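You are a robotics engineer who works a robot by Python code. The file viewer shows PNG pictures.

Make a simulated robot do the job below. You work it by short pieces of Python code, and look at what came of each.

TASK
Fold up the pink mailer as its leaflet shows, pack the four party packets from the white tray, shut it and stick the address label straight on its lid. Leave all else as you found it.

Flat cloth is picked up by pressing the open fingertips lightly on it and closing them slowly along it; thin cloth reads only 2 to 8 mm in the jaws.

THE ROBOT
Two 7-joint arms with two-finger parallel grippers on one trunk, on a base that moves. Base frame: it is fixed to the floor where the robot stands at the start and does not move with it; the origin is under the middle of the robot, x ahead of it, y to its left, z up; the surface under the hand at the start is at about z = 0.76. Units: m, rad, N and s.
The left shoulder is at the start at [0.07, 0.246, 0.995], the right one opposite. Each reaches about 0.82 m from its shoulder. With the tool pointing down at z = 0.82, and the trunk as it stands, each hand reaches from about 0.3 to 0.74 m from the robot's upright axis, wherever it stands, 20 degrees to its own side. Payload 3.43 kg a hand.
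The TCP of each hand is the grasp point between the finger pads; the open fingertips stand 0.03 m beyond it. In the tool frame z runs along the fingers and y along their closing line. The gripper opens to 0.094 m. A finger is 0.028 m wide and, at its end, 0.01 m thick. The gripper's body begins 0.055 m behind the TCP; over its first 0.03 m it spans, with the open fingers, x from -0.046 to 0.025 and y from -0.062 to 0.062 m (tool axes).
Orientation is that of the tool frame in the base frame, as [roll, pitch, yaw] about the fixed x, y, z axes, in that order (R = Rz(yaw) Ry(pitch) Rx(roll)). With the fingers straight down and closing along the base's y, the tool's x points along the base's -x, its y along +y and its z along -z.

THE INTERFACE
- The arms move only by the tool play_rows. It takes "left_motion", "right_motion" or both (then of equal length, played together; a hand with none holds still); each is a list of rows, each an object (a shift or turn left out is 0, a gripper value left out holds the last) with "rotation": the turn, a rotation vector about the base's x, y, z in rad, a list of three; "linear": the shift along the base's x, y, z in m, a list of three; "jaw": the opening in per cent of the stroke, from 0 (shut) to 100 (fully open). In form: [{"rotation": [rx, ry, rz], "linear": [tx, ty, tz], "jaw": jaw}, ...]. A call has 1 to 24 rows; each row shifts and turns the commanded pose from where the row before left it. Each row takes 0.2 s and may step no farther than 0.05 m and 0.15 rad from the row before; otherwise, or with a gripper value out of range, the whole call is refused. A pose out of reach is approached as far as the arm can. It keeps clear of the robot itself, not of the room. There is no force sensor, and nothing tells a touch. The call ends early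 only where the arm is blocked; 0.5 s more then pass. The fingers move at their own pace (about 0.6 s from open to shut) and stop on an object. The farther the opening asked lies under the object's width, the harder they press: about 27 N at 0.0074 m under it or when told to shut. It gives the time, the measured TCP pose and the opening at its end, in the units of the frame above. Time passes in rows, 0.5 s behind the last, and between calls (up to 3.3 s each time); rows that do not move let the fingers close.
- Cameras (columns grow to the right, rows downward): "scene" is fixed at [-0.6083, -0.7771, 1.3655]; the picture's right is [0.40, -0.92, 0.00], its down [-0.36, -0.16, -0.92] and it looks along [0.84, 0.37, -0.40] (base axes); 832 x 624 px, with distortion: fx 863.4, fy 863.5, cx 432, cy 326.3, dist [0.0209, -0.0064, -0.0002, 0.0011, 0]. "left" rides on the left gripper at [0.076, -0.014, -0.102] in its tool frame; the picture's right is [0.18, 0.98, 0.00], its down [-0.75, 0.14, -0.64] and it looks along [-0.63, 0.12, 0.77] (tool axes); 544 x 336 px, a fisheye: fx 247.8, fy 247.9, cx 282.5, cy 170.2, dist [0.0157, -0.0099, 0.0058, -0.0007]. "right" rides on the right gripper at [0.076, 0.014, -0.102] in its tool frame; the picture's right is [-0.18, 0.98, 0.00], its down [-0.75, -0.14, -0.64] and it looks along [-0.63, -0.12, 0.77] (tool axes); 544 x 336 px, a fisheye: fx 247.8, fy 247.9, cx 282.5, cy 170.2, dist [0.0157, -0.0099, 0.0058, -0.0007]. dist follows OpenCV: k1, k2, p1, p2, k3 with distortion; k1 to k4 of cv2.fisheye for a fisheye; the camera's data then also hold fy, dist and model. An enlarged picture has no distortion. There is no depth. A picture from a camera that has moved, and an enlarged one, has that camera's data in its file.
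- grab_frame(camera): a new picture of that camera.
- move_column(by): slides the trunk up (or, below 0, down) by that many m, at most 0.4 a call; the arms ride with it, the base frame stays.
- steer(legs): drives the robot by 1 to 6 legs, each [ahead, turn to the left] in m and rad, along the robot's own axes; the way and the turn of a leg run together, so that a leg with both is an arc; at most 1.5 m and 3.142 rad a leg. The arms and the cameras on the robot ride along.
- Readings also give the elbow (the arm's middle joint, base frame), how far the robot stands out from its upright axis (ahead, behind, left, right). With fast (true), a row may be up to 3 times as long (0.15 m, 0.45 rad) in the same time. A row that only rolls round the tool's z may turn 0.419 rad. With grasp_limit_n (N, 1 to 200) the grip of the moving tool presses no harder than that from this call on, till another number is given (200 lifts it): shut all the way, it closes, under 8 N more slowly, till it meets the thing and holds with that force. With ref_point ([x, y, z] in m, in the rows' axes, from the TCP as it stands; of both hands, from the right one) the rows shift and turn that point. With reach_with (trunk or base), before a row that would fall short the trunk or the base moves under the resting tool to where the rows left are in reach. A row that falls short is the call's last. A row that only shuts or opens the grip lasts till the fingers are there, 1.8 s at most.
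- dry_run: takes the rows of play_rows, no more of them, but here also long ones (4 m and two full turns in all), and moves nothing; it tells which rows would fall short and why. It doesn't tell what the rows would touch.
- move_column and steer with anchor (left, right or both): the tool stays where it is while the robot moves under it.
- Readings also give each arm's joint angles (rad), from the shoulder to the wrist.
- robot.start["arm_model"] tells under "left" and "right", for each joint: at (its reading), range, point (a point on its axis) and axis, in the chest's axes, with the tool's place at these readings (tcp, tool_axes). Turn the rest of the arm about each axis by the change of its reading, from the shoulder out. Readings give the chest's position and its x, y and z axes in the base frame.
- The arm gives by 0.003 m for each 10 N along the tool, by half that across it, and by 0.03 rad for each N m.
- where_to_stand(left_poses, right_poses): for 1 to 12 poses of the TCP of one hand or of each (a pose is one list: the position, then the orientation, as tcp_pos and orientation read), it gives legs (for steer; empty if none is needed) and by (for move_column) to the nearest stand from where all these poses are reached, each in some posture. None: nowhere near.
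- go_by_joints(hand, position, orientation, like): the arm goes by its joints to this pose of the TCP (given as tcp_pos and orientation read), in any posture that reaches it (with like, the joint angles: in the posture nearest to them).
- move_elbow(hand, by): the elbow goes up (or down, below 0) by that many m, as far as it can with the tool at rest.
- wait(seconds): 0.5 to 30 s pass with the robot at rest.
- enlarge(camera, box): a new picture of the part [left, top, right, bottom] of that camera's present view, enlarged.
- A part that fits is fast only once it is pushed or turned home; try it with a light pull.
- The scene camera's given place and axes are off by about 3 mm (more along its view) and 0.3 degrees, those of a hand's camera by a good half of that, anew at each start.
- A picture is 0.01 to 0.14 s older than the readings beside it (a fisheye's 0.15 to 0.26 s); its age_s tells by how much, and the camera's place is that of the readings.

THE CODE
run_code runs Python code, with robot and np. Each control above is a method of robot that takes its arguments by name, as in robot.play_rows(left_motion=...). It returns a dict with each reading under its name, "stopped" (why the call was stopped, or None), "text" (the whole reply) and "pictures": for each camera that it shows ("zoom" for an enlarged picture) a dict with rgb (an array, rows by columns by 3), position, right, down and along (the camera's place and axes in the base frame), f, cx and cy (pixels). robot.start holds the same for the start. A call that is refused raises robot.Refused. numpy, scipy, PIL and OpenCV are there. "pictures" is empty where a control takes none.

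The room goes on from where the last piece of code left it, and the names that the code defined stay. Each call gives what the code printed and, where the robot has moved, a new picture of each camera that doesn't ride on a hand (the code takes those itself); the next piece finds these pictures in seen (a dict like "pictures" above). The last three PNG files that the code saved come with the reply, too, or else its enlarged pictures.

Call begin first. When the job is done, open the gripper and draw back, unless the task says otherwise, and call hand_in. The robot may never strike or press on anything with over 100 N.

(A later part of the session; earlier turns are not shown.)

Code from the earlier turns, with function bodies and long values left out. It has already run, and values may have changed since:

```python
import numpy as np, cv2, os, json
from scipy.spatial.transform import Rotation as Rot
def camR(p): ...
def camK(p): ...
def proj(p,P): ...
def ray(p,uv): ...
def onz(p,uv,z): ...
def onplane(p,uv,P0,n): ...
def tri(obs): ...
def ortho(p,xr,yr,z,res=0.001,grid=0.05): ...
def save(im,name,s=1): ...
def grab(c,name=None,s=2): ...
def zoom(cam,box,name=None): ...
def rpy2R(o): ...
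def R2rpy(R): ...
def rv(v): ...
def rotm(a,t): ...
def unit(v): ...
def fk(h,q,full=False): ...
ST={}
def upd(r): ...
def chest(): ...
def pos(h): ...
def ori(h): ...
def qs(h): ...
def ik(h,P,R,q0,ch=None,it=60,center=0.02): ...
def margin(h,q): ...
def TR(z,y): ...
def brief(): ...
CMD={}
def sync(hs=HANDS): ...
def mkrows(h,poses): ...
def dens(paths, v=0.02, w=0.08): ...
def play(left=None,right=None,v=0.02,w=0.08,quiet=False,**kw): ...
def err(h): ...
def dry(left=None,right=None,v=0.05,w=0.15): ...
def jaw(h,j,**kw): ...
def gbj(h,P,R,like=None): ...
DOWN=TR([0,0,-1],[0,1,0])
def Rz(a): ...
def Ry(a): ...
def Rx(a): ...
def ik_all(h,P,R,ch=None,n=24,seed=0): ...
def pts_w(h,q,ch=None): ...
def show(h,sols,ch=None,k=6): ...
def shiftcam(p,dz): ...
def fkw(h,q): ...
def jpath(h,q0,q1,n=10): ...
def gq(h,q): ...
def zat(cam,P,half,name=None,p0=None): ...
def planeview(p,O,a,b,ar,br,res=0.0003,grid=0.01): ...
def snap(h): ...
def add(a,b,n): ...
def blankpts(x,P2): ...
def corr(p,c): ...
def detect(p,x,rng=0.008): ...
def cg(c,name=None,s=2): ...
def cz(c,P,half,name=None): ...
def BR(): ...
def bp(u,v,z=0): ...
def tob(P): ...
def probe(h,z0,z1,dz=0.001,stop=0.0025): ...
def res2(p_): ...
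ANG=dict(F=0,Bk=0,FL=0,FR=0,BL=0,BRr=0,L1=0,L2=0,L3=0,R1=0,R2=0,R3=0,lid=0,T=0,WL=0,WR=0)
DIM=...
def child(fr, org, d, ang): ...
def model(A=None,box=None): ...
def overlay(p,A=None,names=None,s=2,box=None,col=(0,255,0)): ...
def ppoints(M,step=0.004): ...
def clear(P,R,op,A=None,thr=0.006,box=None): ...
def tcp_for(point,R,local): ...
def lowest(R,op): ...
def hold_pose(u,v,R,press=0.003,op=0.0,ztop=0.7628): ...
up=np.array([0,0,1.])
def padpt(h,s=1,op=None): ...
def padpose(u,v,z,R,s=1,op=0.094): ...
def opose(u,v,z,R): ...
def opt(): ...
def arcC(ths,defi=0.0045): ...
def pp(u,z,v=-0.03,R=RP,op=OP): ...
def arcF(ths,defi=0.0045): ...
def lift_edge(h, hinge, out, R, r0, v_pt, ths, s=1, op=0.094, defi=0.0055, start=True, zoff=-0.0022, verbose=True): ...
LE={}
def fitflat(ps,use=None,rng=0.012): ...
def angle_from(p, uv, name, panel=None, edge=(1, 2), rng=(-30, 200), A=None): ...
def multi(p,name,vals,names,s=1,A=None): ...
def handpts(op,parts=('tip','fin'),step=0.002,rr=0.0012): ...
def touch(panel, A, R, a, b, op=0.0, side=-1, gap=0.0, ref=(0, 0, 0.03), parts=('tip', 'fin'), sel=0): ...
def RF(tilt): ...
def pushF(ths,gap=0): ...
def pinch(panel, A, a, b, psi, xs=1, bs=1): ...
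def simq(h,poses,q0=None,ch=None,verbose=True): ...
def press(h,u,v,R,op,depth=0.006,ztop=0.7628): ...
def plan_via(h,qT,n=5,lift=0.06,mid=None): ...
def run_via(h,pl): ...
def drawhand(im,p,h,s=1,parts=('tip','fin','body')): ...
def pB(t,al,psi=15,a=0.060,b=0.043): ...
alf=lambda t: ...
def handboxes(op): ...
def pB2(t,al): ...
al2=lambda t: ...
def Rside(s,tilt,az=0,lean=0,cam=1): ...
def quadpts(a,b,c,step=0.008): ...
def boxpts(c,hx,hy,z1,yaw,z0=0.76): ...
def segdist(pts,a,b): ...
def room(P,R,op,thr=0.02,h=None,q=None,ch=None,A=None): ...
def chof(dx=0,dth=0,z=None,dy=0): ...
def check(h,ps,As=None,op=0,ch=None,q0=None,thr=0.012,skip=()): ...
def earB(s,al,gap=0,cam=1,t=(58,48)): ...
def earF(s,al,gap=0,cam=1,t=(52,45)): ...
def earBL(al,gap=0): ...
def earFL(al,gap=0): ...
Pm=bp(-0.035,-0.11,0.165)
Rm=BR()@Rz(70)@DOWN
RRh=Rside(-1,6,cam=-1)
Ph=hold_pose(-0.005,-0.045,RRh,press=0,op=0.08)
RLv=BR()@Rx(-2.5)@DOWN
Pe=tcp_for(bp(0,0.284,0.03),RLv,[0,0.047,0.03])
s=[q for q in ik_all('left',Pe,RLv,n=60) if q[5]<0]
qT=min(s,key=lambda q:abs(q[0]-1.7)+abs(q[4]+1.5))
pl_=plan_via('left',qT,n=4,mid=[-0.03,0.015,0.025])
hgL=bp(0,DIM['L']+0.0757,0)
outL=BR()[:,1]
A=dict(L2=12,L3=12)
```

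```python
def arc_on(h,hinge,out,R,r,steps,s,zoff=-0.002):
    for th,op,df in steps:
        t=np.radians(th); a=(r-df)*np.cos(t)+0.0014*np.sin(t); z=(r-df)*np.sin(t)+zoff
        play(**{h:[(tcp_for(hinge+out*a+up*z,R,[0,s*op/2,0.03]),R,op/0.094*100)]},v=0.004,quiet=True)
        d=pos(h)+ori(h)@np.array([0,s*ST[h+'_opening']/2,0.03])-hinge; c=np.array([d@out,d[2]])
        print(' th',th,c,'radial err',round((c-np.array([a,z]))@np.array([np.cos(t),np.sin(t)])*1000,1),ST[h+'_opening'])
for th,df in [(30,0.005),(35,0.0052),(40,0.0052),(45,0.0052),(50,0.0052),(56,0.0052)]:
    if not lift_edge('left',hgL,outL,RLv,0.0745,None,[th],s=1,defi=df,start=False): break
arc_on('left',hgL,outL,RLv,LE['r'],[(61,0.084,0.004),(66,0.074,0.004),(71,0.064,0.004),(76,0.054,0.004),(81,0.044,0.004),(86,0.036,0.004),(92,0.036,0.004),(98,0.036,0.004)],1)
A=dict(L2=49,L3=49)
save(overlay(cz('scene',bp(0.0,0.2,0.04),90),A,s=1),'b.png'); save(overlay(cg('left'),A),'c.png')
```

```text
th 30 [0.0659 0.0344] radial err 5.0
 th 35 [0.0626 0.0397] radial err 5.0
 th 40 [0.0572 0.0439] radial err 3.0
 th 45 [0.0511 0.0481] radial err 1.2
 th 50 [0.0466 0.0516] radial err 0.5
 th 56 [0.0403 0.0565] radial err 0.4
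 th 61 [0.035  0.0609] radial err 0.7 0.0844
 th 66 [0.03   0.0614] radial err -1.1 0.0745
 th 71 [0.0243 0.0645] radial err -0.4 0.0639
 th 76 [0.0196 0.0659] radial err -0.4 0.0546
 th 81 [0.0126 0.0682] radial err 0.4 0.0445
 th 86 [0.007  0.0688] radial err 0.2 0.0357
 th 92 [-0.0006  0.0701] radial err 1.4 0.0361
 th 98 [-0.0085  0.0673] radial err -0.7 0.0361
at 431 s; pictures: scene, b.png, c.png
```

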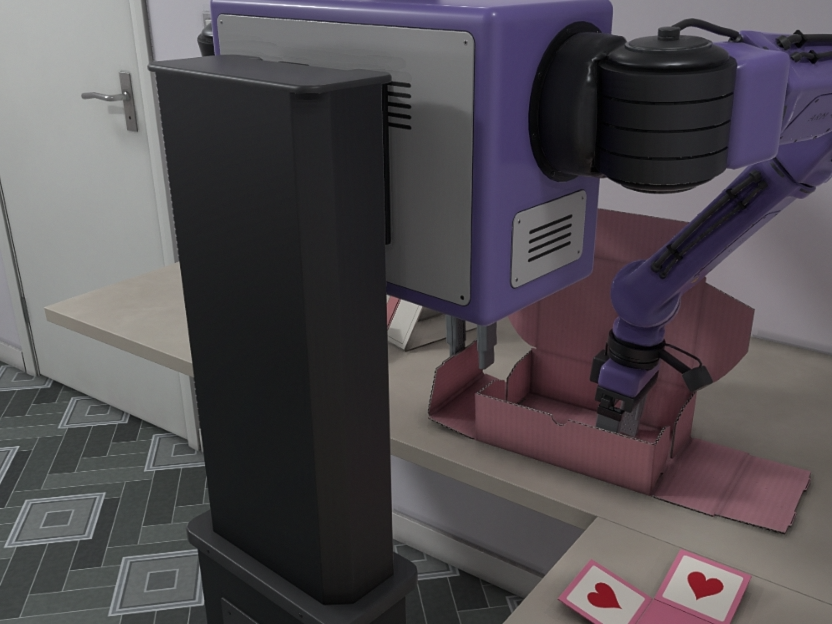

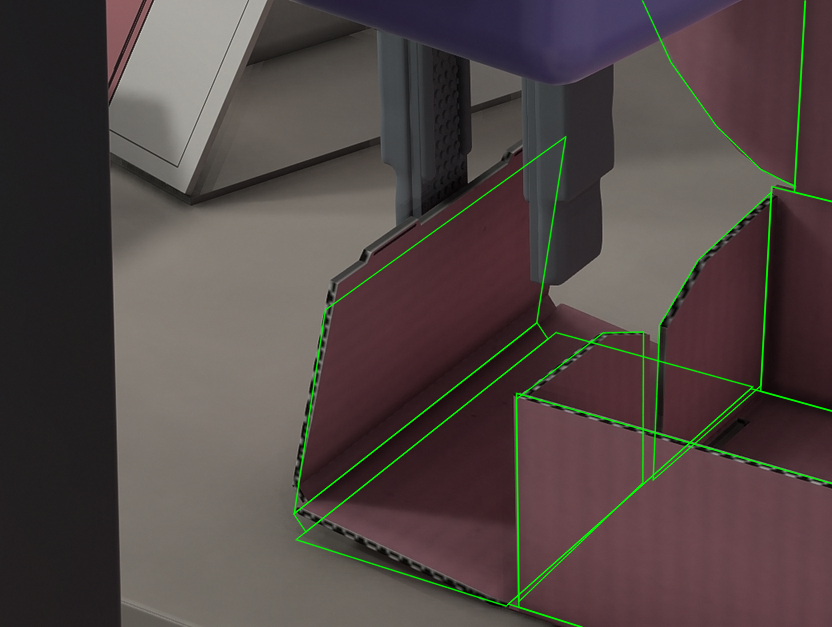

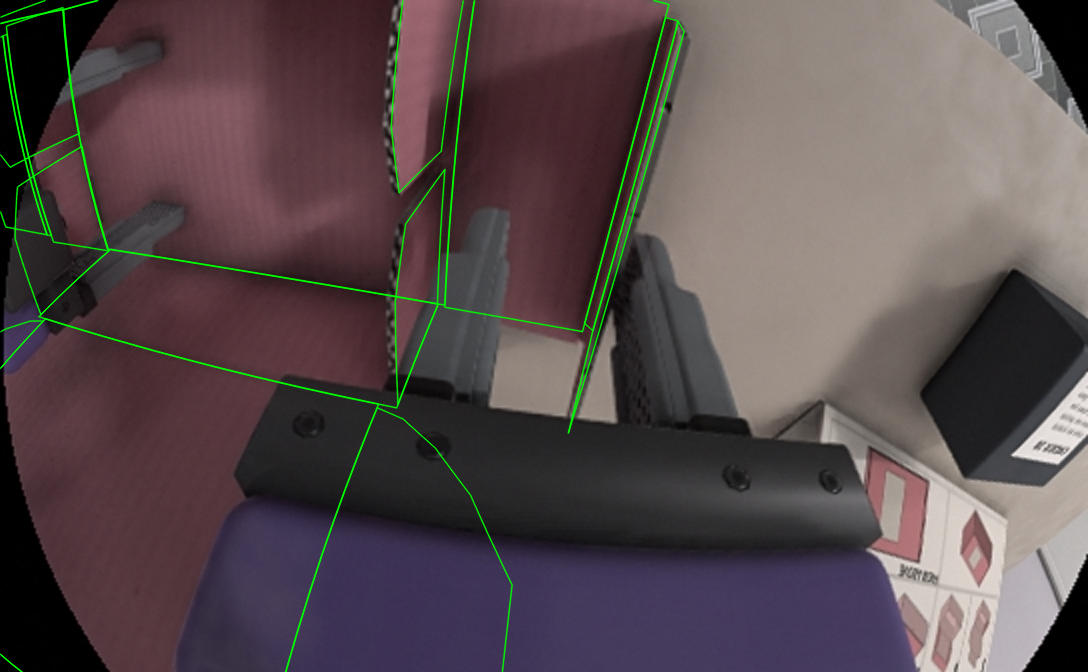

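```python
def sideA(sd,t1,ph): return {sd+'1':t1,sd+'2':ph/2,sd+'3':ph/2}
def pS(sd,t1,ph,a=0.078): return pinch(sd+'3',sideA(sd,t1,ph),a,0.0,0,xs=-1)
p0=pS('L',6,92); print(tob(p0[0]),p0[1],tob(pos('left')))
yv=p0[1][:,1]
play(left=[(p0[0]-yv*0.016-p0[1][:,2]*0.006,p0[1]),(p0[0]-yv*0.010,p0[1],24),(p0[0]-yv*0.004,p0[1],12),(p0[0],p0[1],0)],v=0.003)
jaw('left',0)
ts=list(range(10,86,5))+[88]
phf=lambda t: float(np.interp(t,[6,88],[92,16]))
ps=[pS('L',t,phf(t)) for t in ts]
check('left',ps[3::4],[sideA('L',t,phf(t)) for t in ts[3::4]],op=0.003,skip=('L3',)); r=dry(left=ps)
if 'every row' in r['text']:
    play(left=ps[:9],v=0.005)
    A=sideA('L',50,phf(50)); save(overlay(cz('scene',bp(0.0,0.15,0.06),100),A,s=1),'a.png')
    play(left=ps[9:],v=0.005); err('right')
    A=sideA('L',88,16); save(overlay(cz('scene',bp(0.0,0.12,0.06),100),A,s=1),'b.png'); save(overlay(cg('right'),A),'c.png')
```

```text
[-0.      0.188   0.0899] [[-0.9889  0.1468  0.0206]
 [ 0.1483  0.9793  0.1376]
 [ 0.      0.1392 -0.9903]] [0.0004 0.1733 0.098 ]
left at [ 0.4274 -0.3766  0.8521] err mm [-0.6 -0.3  0.8] rot [-0.    -0.001 -0.008] open 0.0018 qm 0.38
left open 0.0018 None
0 {'L1': 25, 'L2': 37.19512195121951, 'L3': 37.19512195121951} [-0.     0.179  0.113] q [ 1.87  0.36  0.66  2.15 -1.44 -1.06  2.15] m 0.36  [] []
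1 {'L1': 45, 'L2': 27.926829268292682, 'L3': 27.926829268292682} [0.    0.161 0.134] q [ 1.91  0.31  0.71  2.14 -1.32 -1.12  2.15] m 0.37  [] []
2 {'L1': 65, 'L2': 18.65853658536585, 'L3': 18.65853658536585} [-0.     0.138  0.148] q [ 1.92  0.24  0.77  2.1  -1.2  -1.17  2.16] m 0.41  [] []
3 {'L1': 85, 'L2': 9.390243902439025, 'L3': 9.390243902439025} [0.    0.11  0.154] q [ 1.91  0.15  0.82  2.02 -1.11 -1.22  2.16] m 0.49  [] []
every row is in reach
left at [ 0.422  -0.4075  0.8992] err mm [-1.3  0.6 -0.5] rot [ 0.014 -0.002 -0.01 ] open 0.002 qm 0.39
left at [ 0.4151 -0.4577  0.919 ] err mm [-0.8 -0.2  3.1] rot [ 0.017 -0.004 -0.006] open 0.0019 qm 0.51
right at [ 0.3892 -0.6103  0.7936] err mm [ 1.1 -1.2  7.5] rot [-0.008  0.001  0.002] open 0.0799 qm 0.64
at 441 s; pictures: scene, a.png, b.png, c.png
```

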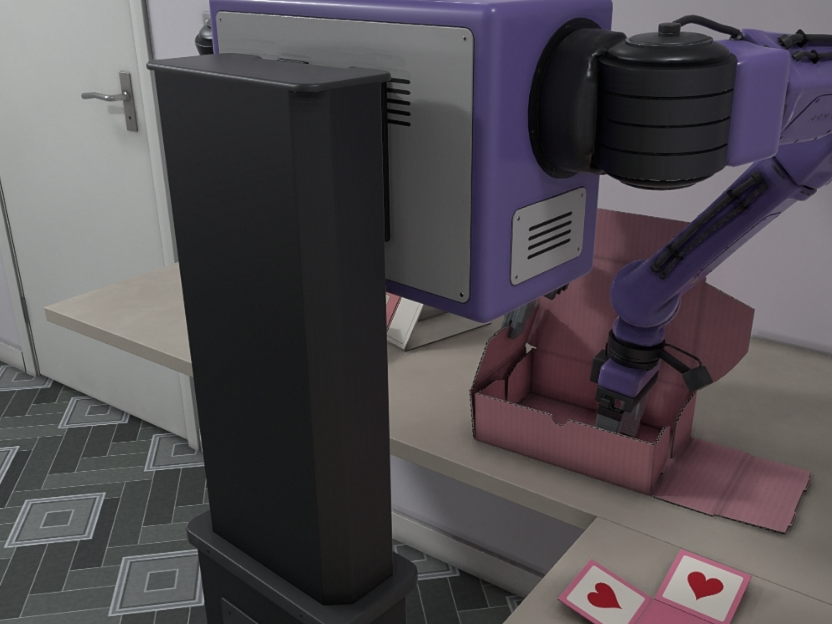

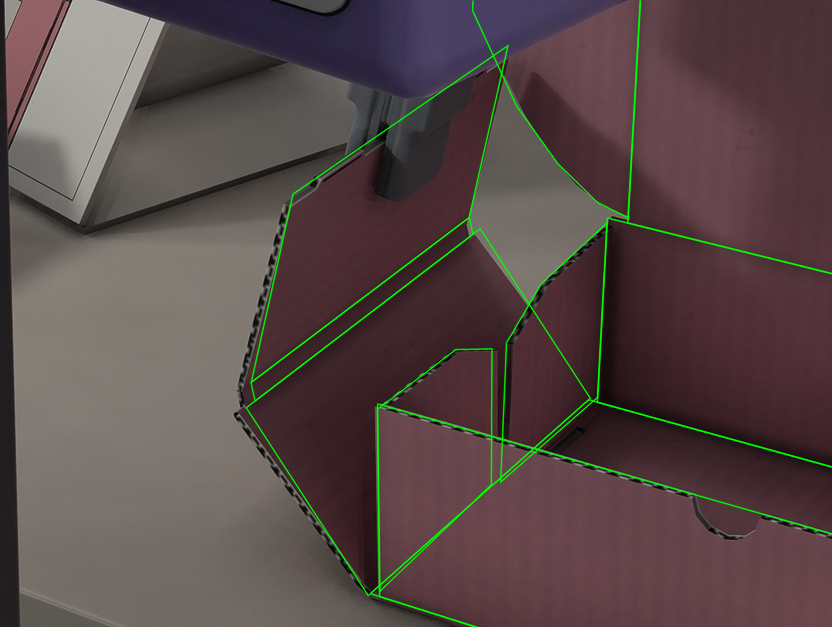

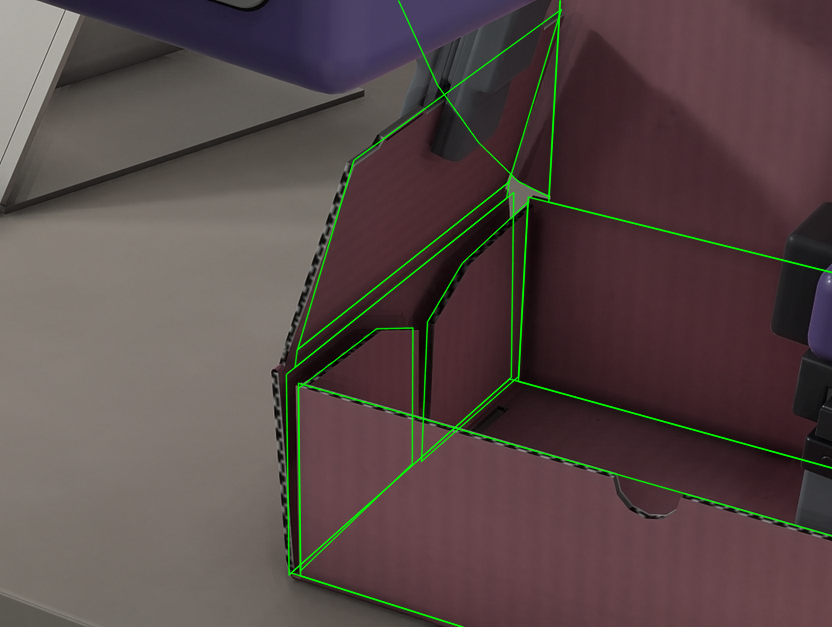

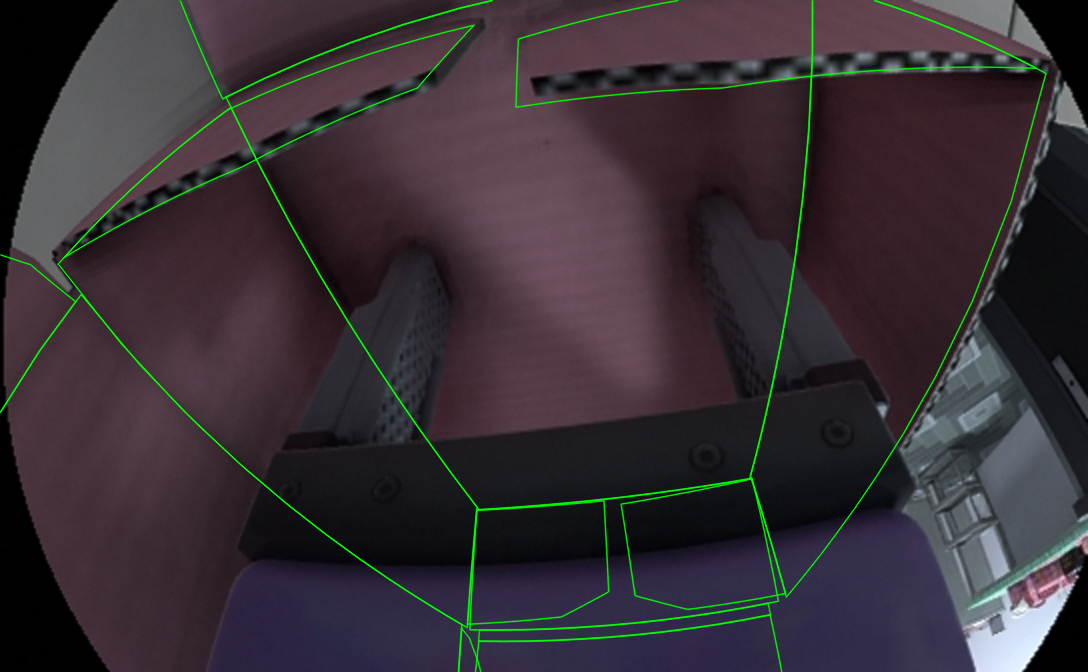

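```python
play(left=[(pS('L',90,16)[0]+up*0.0015,pS('L',90,16)[1]),(pS('L',91.5,15)[0]+up*0.002,pS('L',91.5,15)[1])],v=0.003)
A=sideA('L',90,16); save(overlay(cz('scene',bp(0.0,0.12,0.06),100),A,s=1),'a.png')
play(left=[pS('L',t,float(np.interp(t,[56,88],[40,18]))) for t in (85,80,75,70,65,60,56)],v=0.005)
jaw('left',45); Pc,Rc=CMD['left']; play(left=[(Pc+up*0.045,Rc)],v=0.01); upd(robot.wait(seconds=1))
A=sideA('L',55,40); zz=cz('scene',bp(0.0,0.15,0.06),100); save(overlay(zz,A,s=1),'b.png'); save(overlay(cg('left'),A),'c.png')
```

```text
left at [ 0.4135 -0.466   0.9189] err mm [-1.2 -0.5  1.9] rot [ 0.01  -0.001 -0.005] open 0.0022 qm 0.48
left at [ 0.4233 -0.4067  0.9064] err mm [-0.1  0.5  1.1] rot [ 0.016 -0.003 -0.005] open 0.0022 qm 0.32
left open 0.0418 None
left at [ 0.4236 -0.4081  0.9496] err mm [ 0.2 -0.9 -0.7] rot [-0.002  0.    -0.003] open 0.0418 qm 0.25
at 449 s; pictures: scene, a.png, b.png, c.png
```

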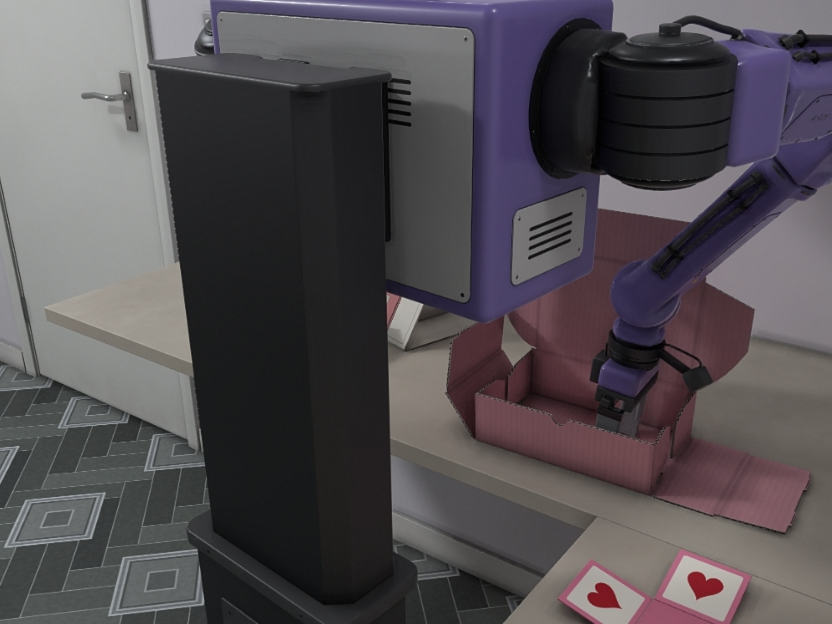

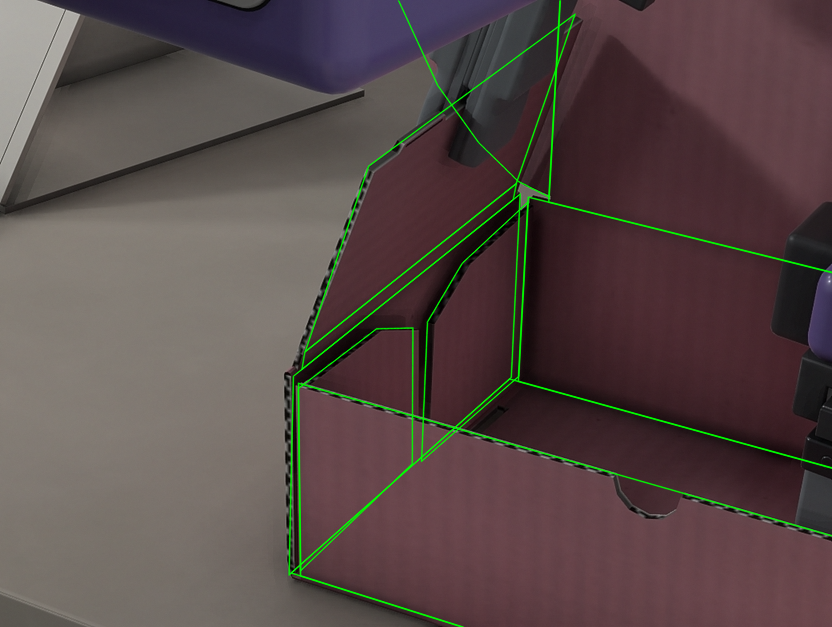

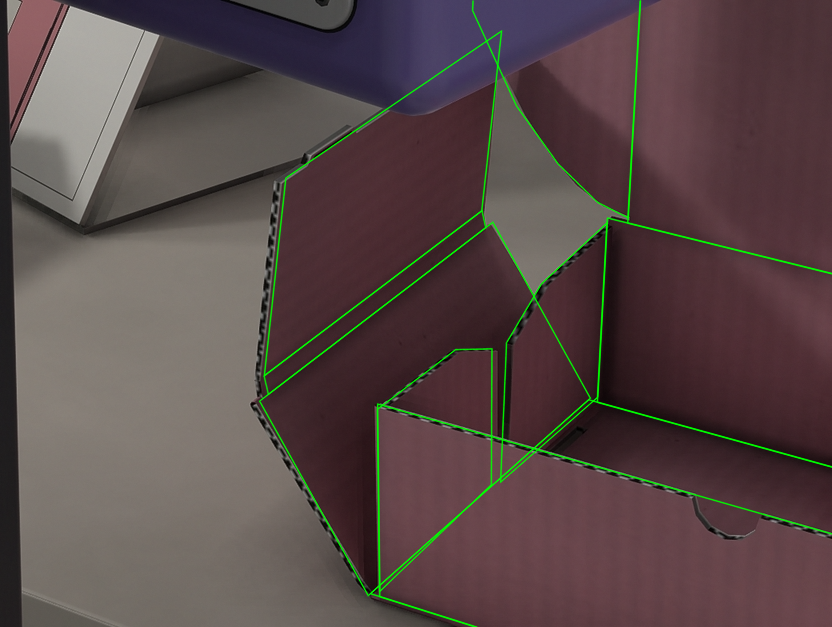

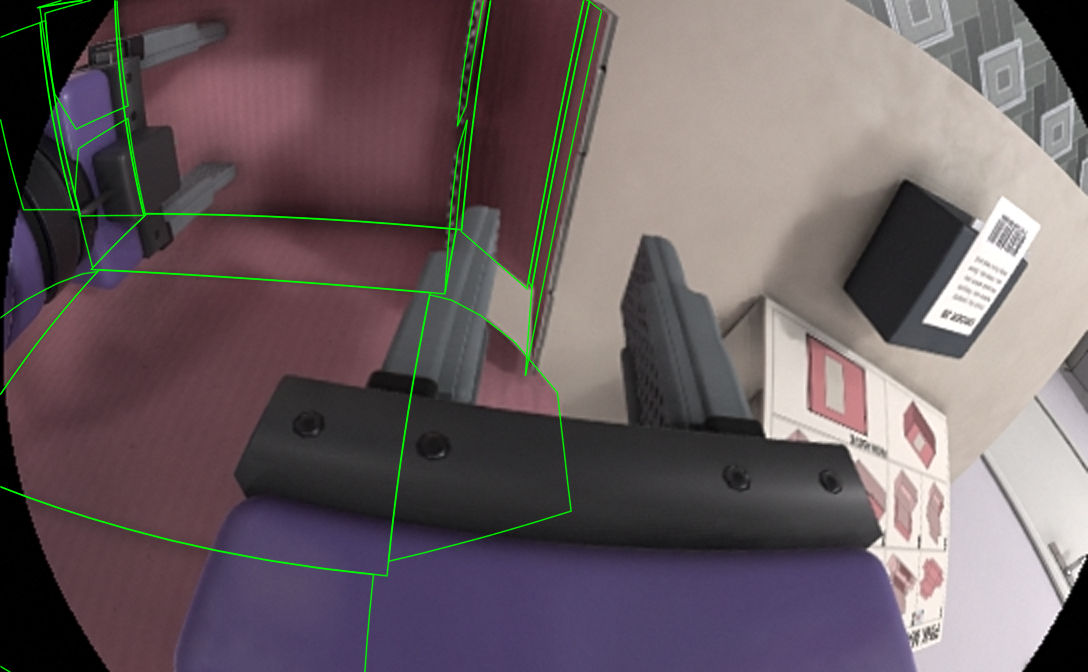

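```python
ANG.update(sideA('L',54,39))
RV0=BR()@DOWN
def rollp(sd,t1,ph,d,op=0.094,gap=0,R=None):
    s=1 if sd=='L' else -1
    return touch(sd+'3',sideA(sd,t1,ph),RV0 if R is None else R,d,0.0,op=op,gap=gap,ref=(0,-s*(op/2+0.0056),0.03),sel=-s)
sched=[(54,39),(60,42),(66,44),(72,46),(78,48),(83,51),(86,56),(87,63),(87,70),(87,77),(87,84),(87,90)]
ps=[rollp('L',a,b,0.052) for a,b in sched]; p0=rollp('L',54,39,0.052,gap=0.008)
check('left',[p0]+ps[::2],[sideA('L',54,39)]+[sideA('L',*x) for x in sched[::2]],op=0.094,thr=0.02)
Pc,Rc=CMD['left']
app=[(Pc+up*0.005,RV0,100),(np.r_[p0[0][:2],Pc[2]+0.005],RV0),p0]
r=dry(left=app+ps)
if 'every row' in r['text']:
    play(left=app,v=0.015)
    play(left=ps[:7],v=0.005)
    save(overlay(cz('scene',bp(0.0,0.11,0.06),100),sideA('L',86,56),s=1),'a.png')
    play(left=ps[7:],v=0.005); upd(robot.wait(seconds=0.5))
    A=sideA('L',87,90); save(overlay(cz('scene',bp(0.0,0.1,0.06),100),A,s=1),'b.png'); save(overlay(cg('left'),A),'c.png')
```

```text
0 {'L1': 54, 'L2': 19.5, 'L3': 19.5} [0.    0.232 0.148] q [ 2.03  0.74  0.52  2.36 -1.6  -0.97  1.96] m 0.16  ['L3:tip:7.9'] []
1 {'L1': 54, 'L2': 19.5, 'L3': 19.5} [0.    0.224 0.147] q [ 2.02  0.71  0.55  2.35 -1.59 -0.97  1.98] m 0.17  ['L3:tip:-0.1'] []
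2 {'L1': 66, 'L2': 22.0, 'L3': 22.0} [0.    0.193 0.154] q [ 1.99  0.61  0.63  2.31 -1.53 -0.98  2.04] m 0.2  ['L3:tip:-0.0'] []
3 {'L1': 78, 'L2': 24.0, 'L3': 24.0} [0.    0.163 0.152] q [ 1.95  0.51  0.7   2.26 -1.48 -0.99  2.09] m 0.25  ['L3:tip:-0.6'] []
4 {'L1': 86, 'L2': 28.0, 'L3': 28.0} [-0.     0.139  0.143] q [ 1.9   0.42  0.74  2.2  -1.47 -0.98  2.13] m 0.32  ['L3:tip:-0.6'] []
5 {'L1': 87, 'L2': 35.0, 'L3': 35.0} [0.    0.129 0.131] q [ 1.85  0.38  0.75  2.15 -1.49 -0.97  2.15] m 0.36  ['L3:tip:-0.1'] []
6 {'L1': 87, 'L2': 42.0, 'L3': 42.0} [0.    0.124 0.118] q [ 1.81  0.35  0.75  2.11 -1.52 -0.96  2.16] m 0.4  ['L3:tip:0.0'] []
every row is in reach
left at [ 0.4333 -0.333   0.9088] err mm [-1.3 -0.2 -0.1] rot [ 0.002 -0.003 -0.001] open 0.094 qm 0.15
left at [ 0.4208 -0.425   0.9058] err mm [-0.  -0.7  1. ] rot [ 0.002 -0.002  0.001] open 0.0939 qm 0.31
left at [ 0.4184 -0.4417  0.8745] err mm [-0.  -1.2  1.6] rot [-0.002 -0.004  0.002] open 0.094 qm 0.41
at 460 s; pictures: scene, a.png, b.png, c.png
```

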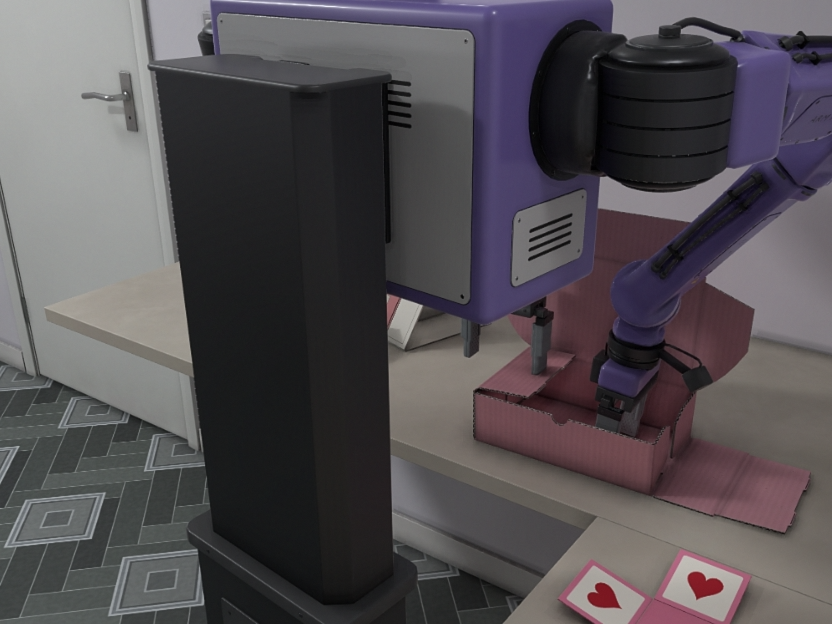

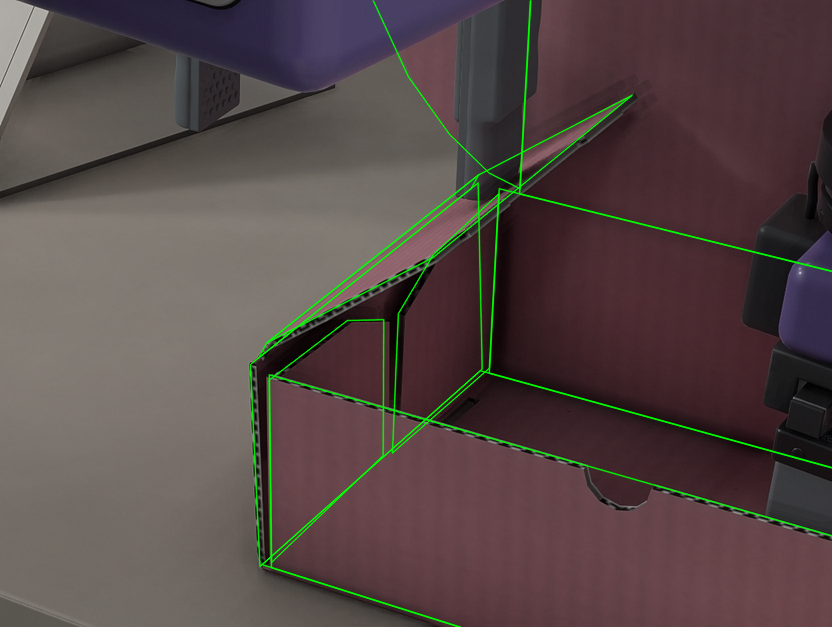

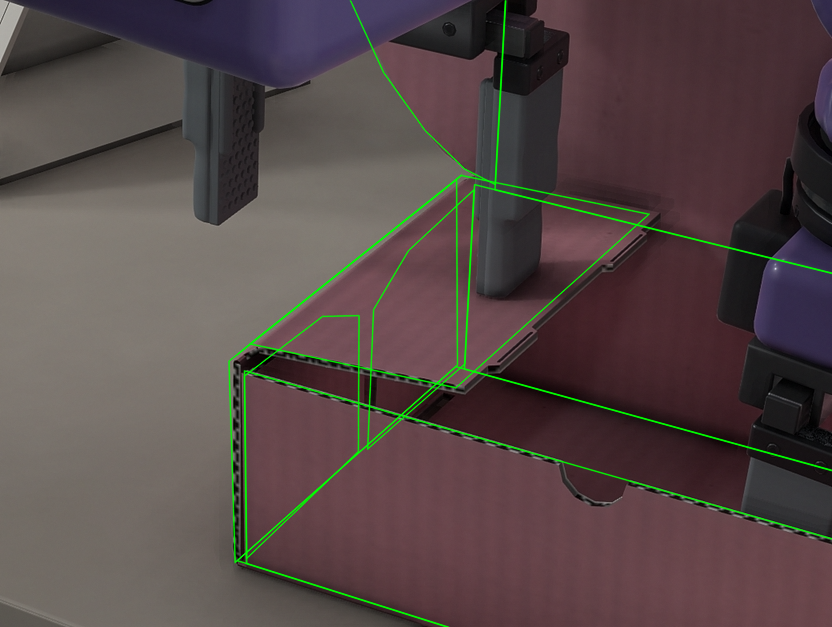

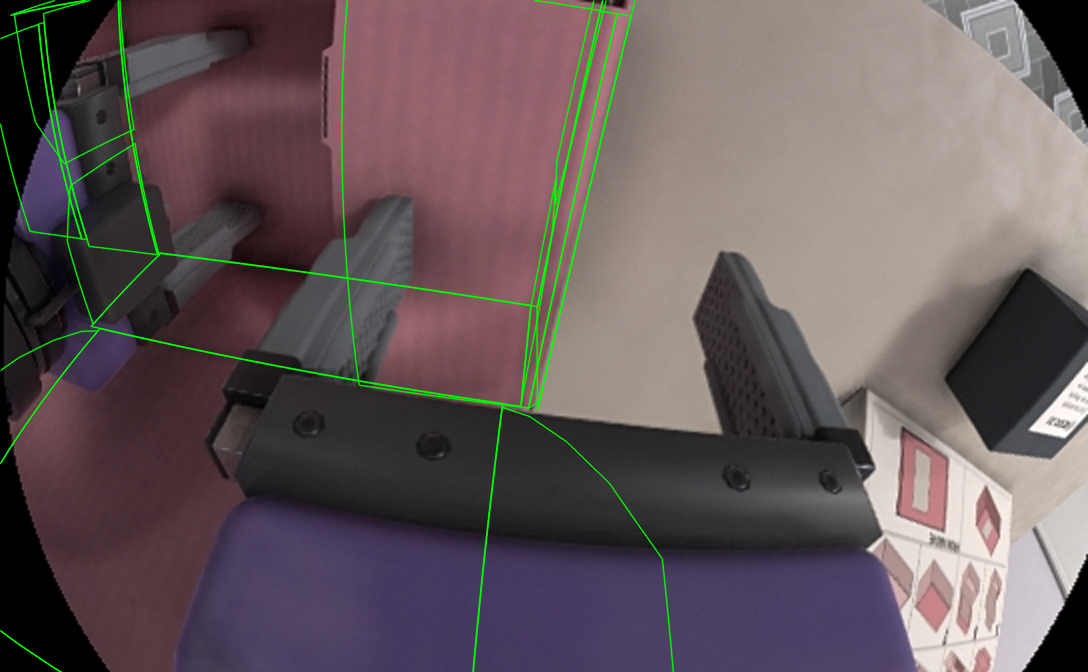

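```python
def roll2(sd,t1,ph,margin_,dc=0.047,op=None):
    s=1 if sd=='L' else -1; g=np.radians(t1+ph-180)
    d=dc+0.0056*np.cos(g)
    P,R=rollp(sd,t1,ph,d,op=0.05); vin=s*tob(P)[1]-0.025   # inner pad's |v|
    vout=DIM['L']+0.0014+margin_
    o=vout-vin if op is None else op
    Q=tob(P); return (bp(Q[0],s*(vin+o/2),Q[2]),R,o/0.094*100)
for op in (0.087,0.080,0.073,0.066):
    play(left=[roll2('L',88,90,0,op=op)],quiet=True)
err('left')
ps=[roll2('L',88.5,ph,m) for ph,m in [(96,0.012),(102,0.009),(108,0.007),(114,0.006),(120,0.006),(126,0.006),(131,0.005),(136,0.005)]]
for p in ps: print(tob(p[0]),round(p[2]*0.94,1))
for p in ps: play(left=[p],v=0.004,quiet=True)
err('left'); upd(robot.wait(seconds=0.5))
A=sideA('L',88.5,136); save(overlay(cz('scene',bp(0.0,0.1,0.05),90),A,s=1),'b.png'); save(overlay(cg('left'),A),'c.png')
```

```text
left at [ 0.4151 -0.4568  0.873 ] err mm [-0.9 -0.5  1.1] rot [-0.004 -0.007  0.003] open 0.0659 qm 0.44
[0.     0.1047 0.1045] 63.2
[0.     0.1034 0.0992] 59.9
[-0.      0.1028  0.094 ] 57.0
[-0.      0.103   0.0889] 54.6
[-0.      0.1039  0.0841] 52.7
[0.     0.1051 0.0794] 50.4
[0.     0.1058 0.0758] 47.0
[0.     0.1071 0.0724] 44.4
left at [ 0.4147 -0.4587  0.8348] err mm [-1.3 -2.4  1. ] rot [ 0.003 -0.004  0.   ] open 0.0444 qm 0.52
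at 472 s; pictures: scene, b.png, c.png
```

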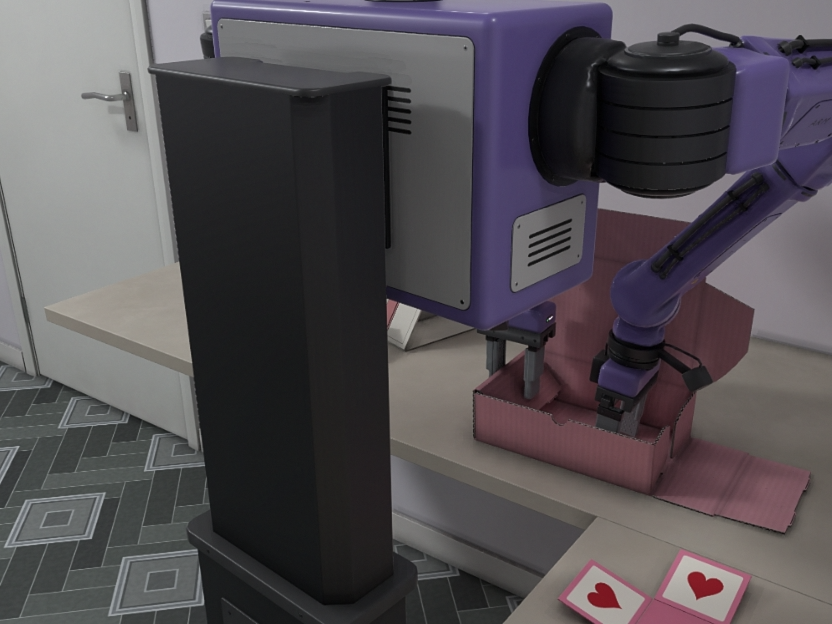

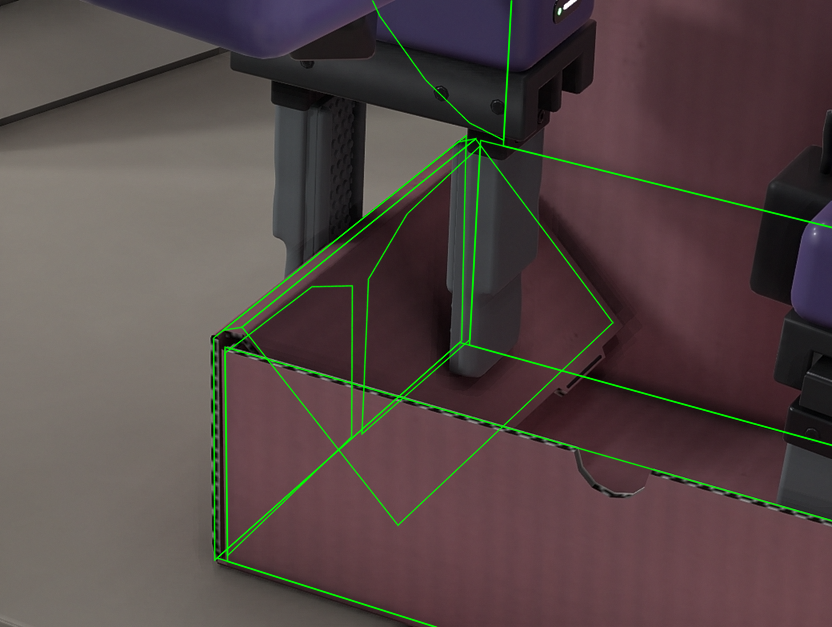

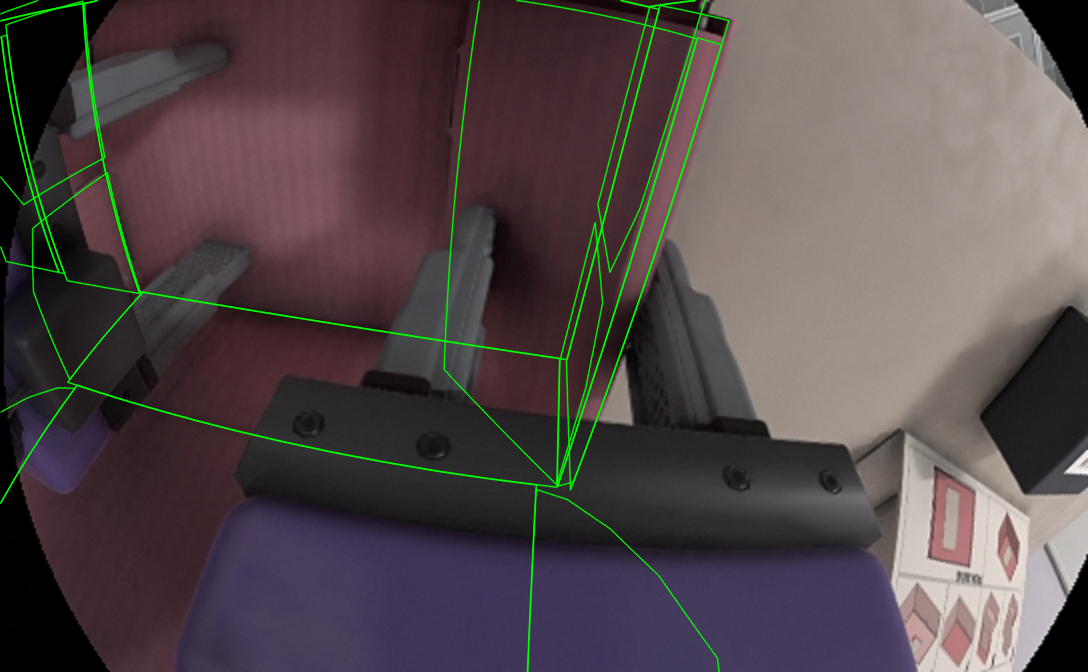

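```python
ps=[roll2('L',89,ph,m,dc=dc) for ph,m,dc in [(141,0.005,0.048),(146,0.004,0.049),(151,0.003,0.050),(156,0.0025,0.051),(161,0.002,0.052)]]
for p in ps:
    play(left=[p],v=0.004,quiet=True); print(tob(p[0]),round(p[2]*0.94,1),tob(pos('left')),ST['left_opening'])
upd(robot.wait(seconds=0.5))
A=sideA('L',89,161); save(overlay(cz('scene',bp(0.0,0.1,0.05),80),A,s=1),'b.png'); save(overlay(cg('left'),A),'c.png')
```

```text
[-0.      0.1081  0.0682] 42.4 [-0.0009  0.1063  0.069 ] 0.0423
[0.     0.1089 0.0645] 38.8 [-0.001   0.1077  0.0648] 0.0394
[0.     0.1099 0.061 ] 34.7 [0.     0.1093 0.0627] 0.0341
[-0.      0.1113  0.0579] 31.0 [-0.0002  0.1097  0.0586] 0.0316
[0.     0.1128 0.055 ] 27.0 [-0.0005  0.112   0.0573] 0.0274
at 477 s; pictures: scene, b.png, c.png
```

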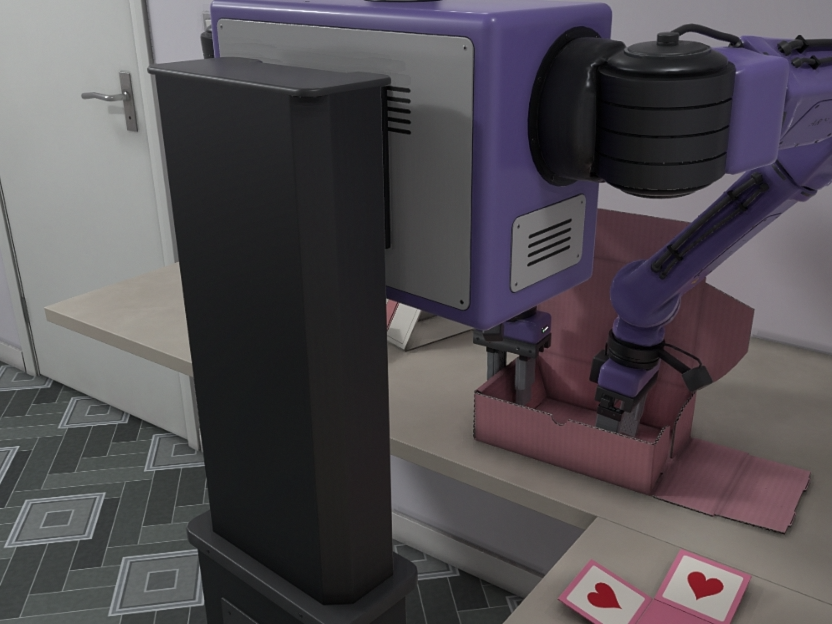

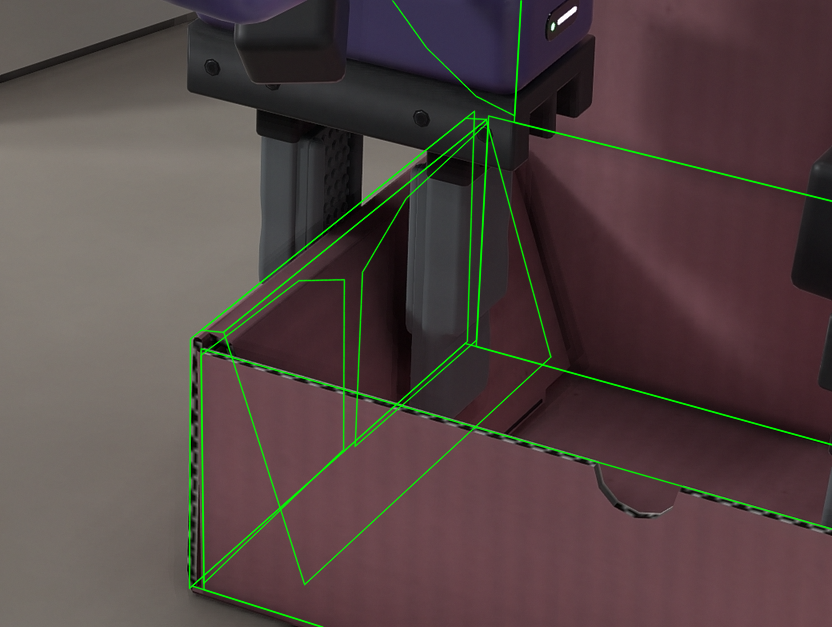

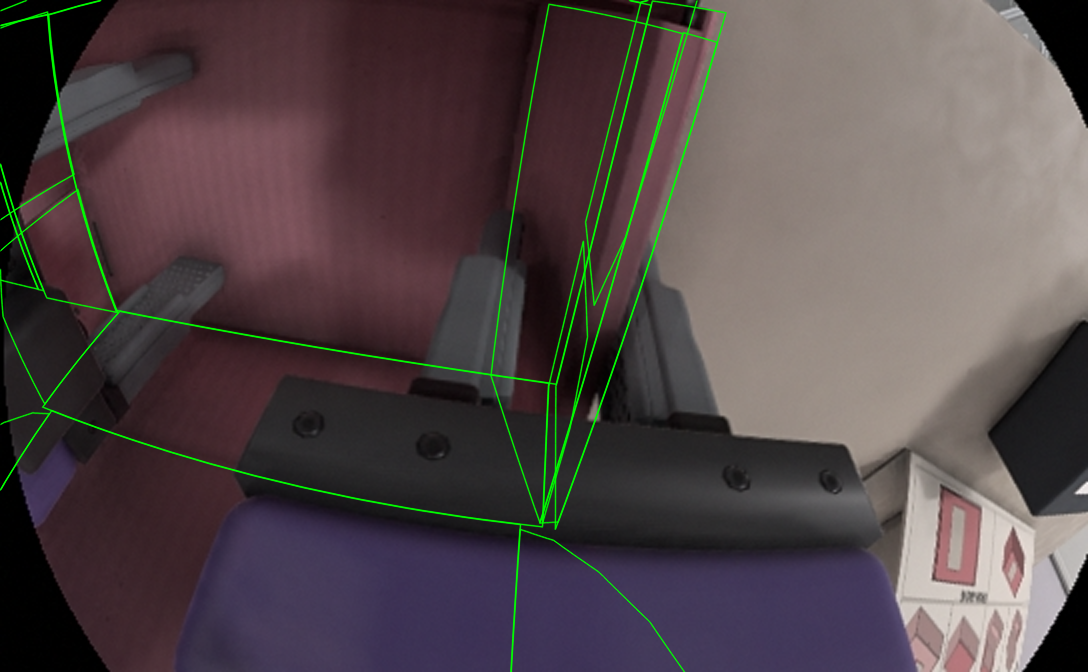

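```python
for v,z,op in [(0.1148,0.054,0.023),(0.1168,0.053,0.019),(0.1185,0.053,0.015),(0.1198,0.053,0.0)]:
    play(left=[(bp(0,v,z),RV0,op/0.094*100)],v=0.004,quiet=True); print(v,op,tob(pos('left')),ST['left_opening'])
jaw('left',0); err('left'); err('right')
A=sideA('L',90,180); save(cz('scene',bp(0.02,0.11,0.035),60)['rgb'],'b.png'); save(overlay(cg('left'),A),'c.png')
```

```text
0.1148 0.023 [-0.0001  0.1117  0.0549] 0.0261
0.1168 0.019 [0.0003 0.1124 0.0556] 0.0235
0.1185 0.015 [-0.001   0.1149  0.056 ] 0.0224
0.1198 0.0 [0.0004 0.1145 0.0568] 0.0204
left open 0.0204 None
left at [ 0.4175 -0.4491  0.8182] err mm [-0.4 -5.3  3.8] rot [-0.032  0.001 -0.005] open 0.0204 qm 0.53
right at [ 0.3892 -0.6101  0.7937] err mm [ 1.1 -1.   7.6] rot [-0.005  0.    -0.   ] open 0.0799 qm 0.63
at 482 s; pictures: scene, b.png, c.png
```

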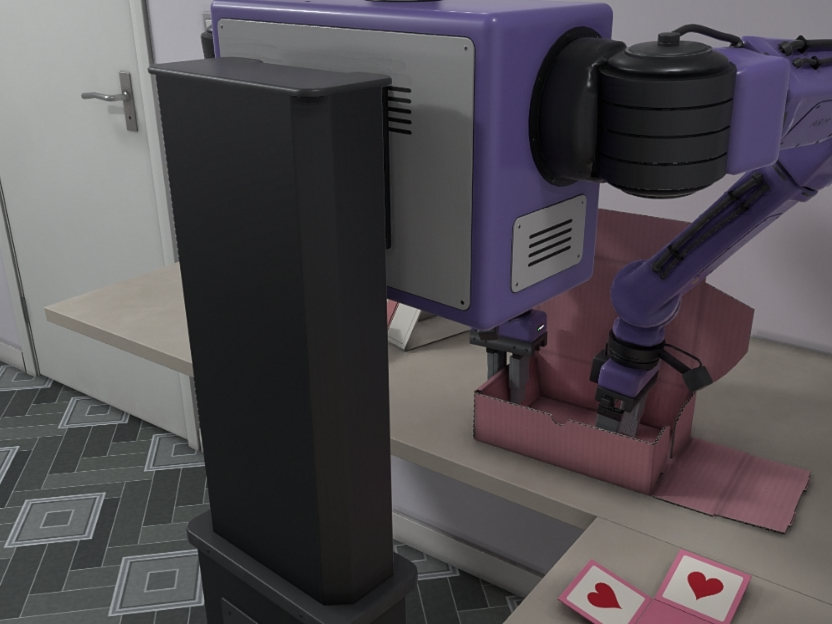

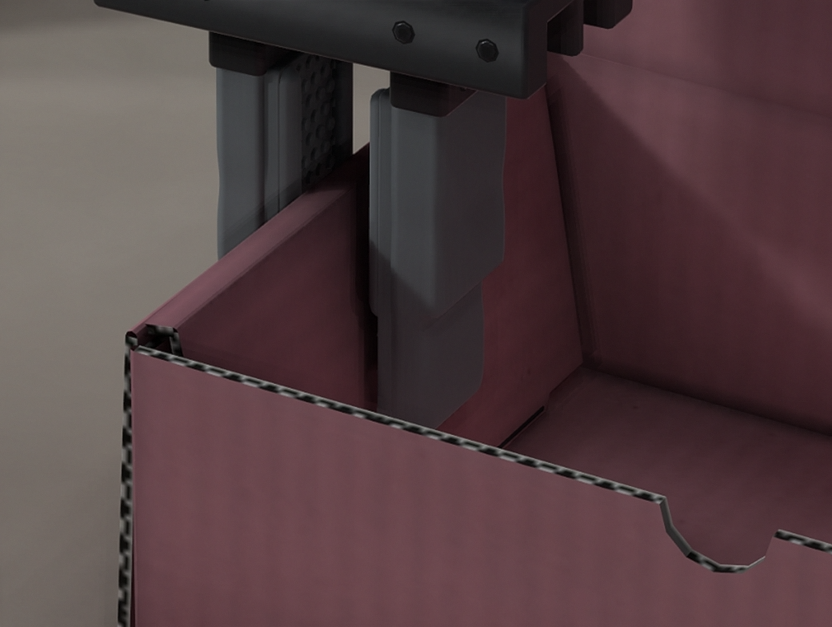

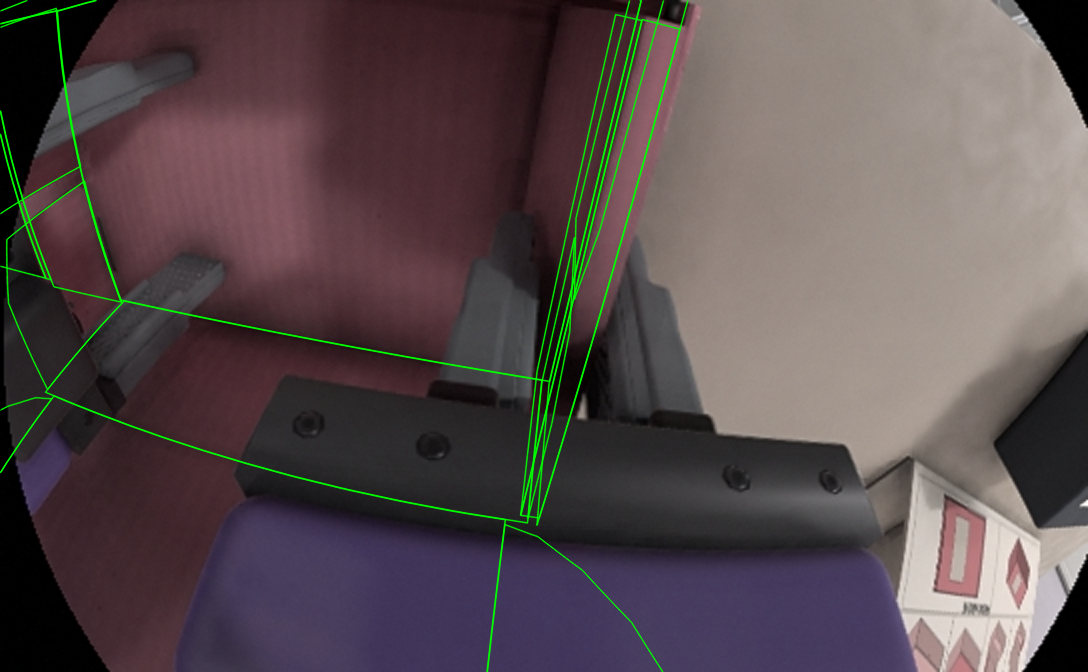

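```python
for z in (0.056,0.059,0.061):
    play(left=[(bp(0,0.1198,z),RV0,0)],v=0.003,quiet=True); print(z,tob(pos('left')),ST['left_opening'],Rot.from_matrix(ori('left')@RV0.T).as_rotvec().round(3),tob(pos('right')))
save(cz('scene',bp(0.02,0.11,0.035),60)['rgb'],'b.png'); save(cg('left')['rgb'],'c.png',2)
```

```text
0.056 [-0.0002  0.1169  0.0572] 0.0164 [-0.019  0.002 -0.006] [-0.0039 -0.0487  0.0323]
0.059 [-0.0008  0.1182  0.0586] 0.0157 [-0.014  0.    -0.005] [-0.0037 -0.0485  0.0325]
0.061 [0.0001 0.1172 0.0602] 0.0145 [-0.007 -0.002 -0.005] [-0.0048 -0.0483  0.0332]
at 485 s; pictures: scene, b.png, c.png
```

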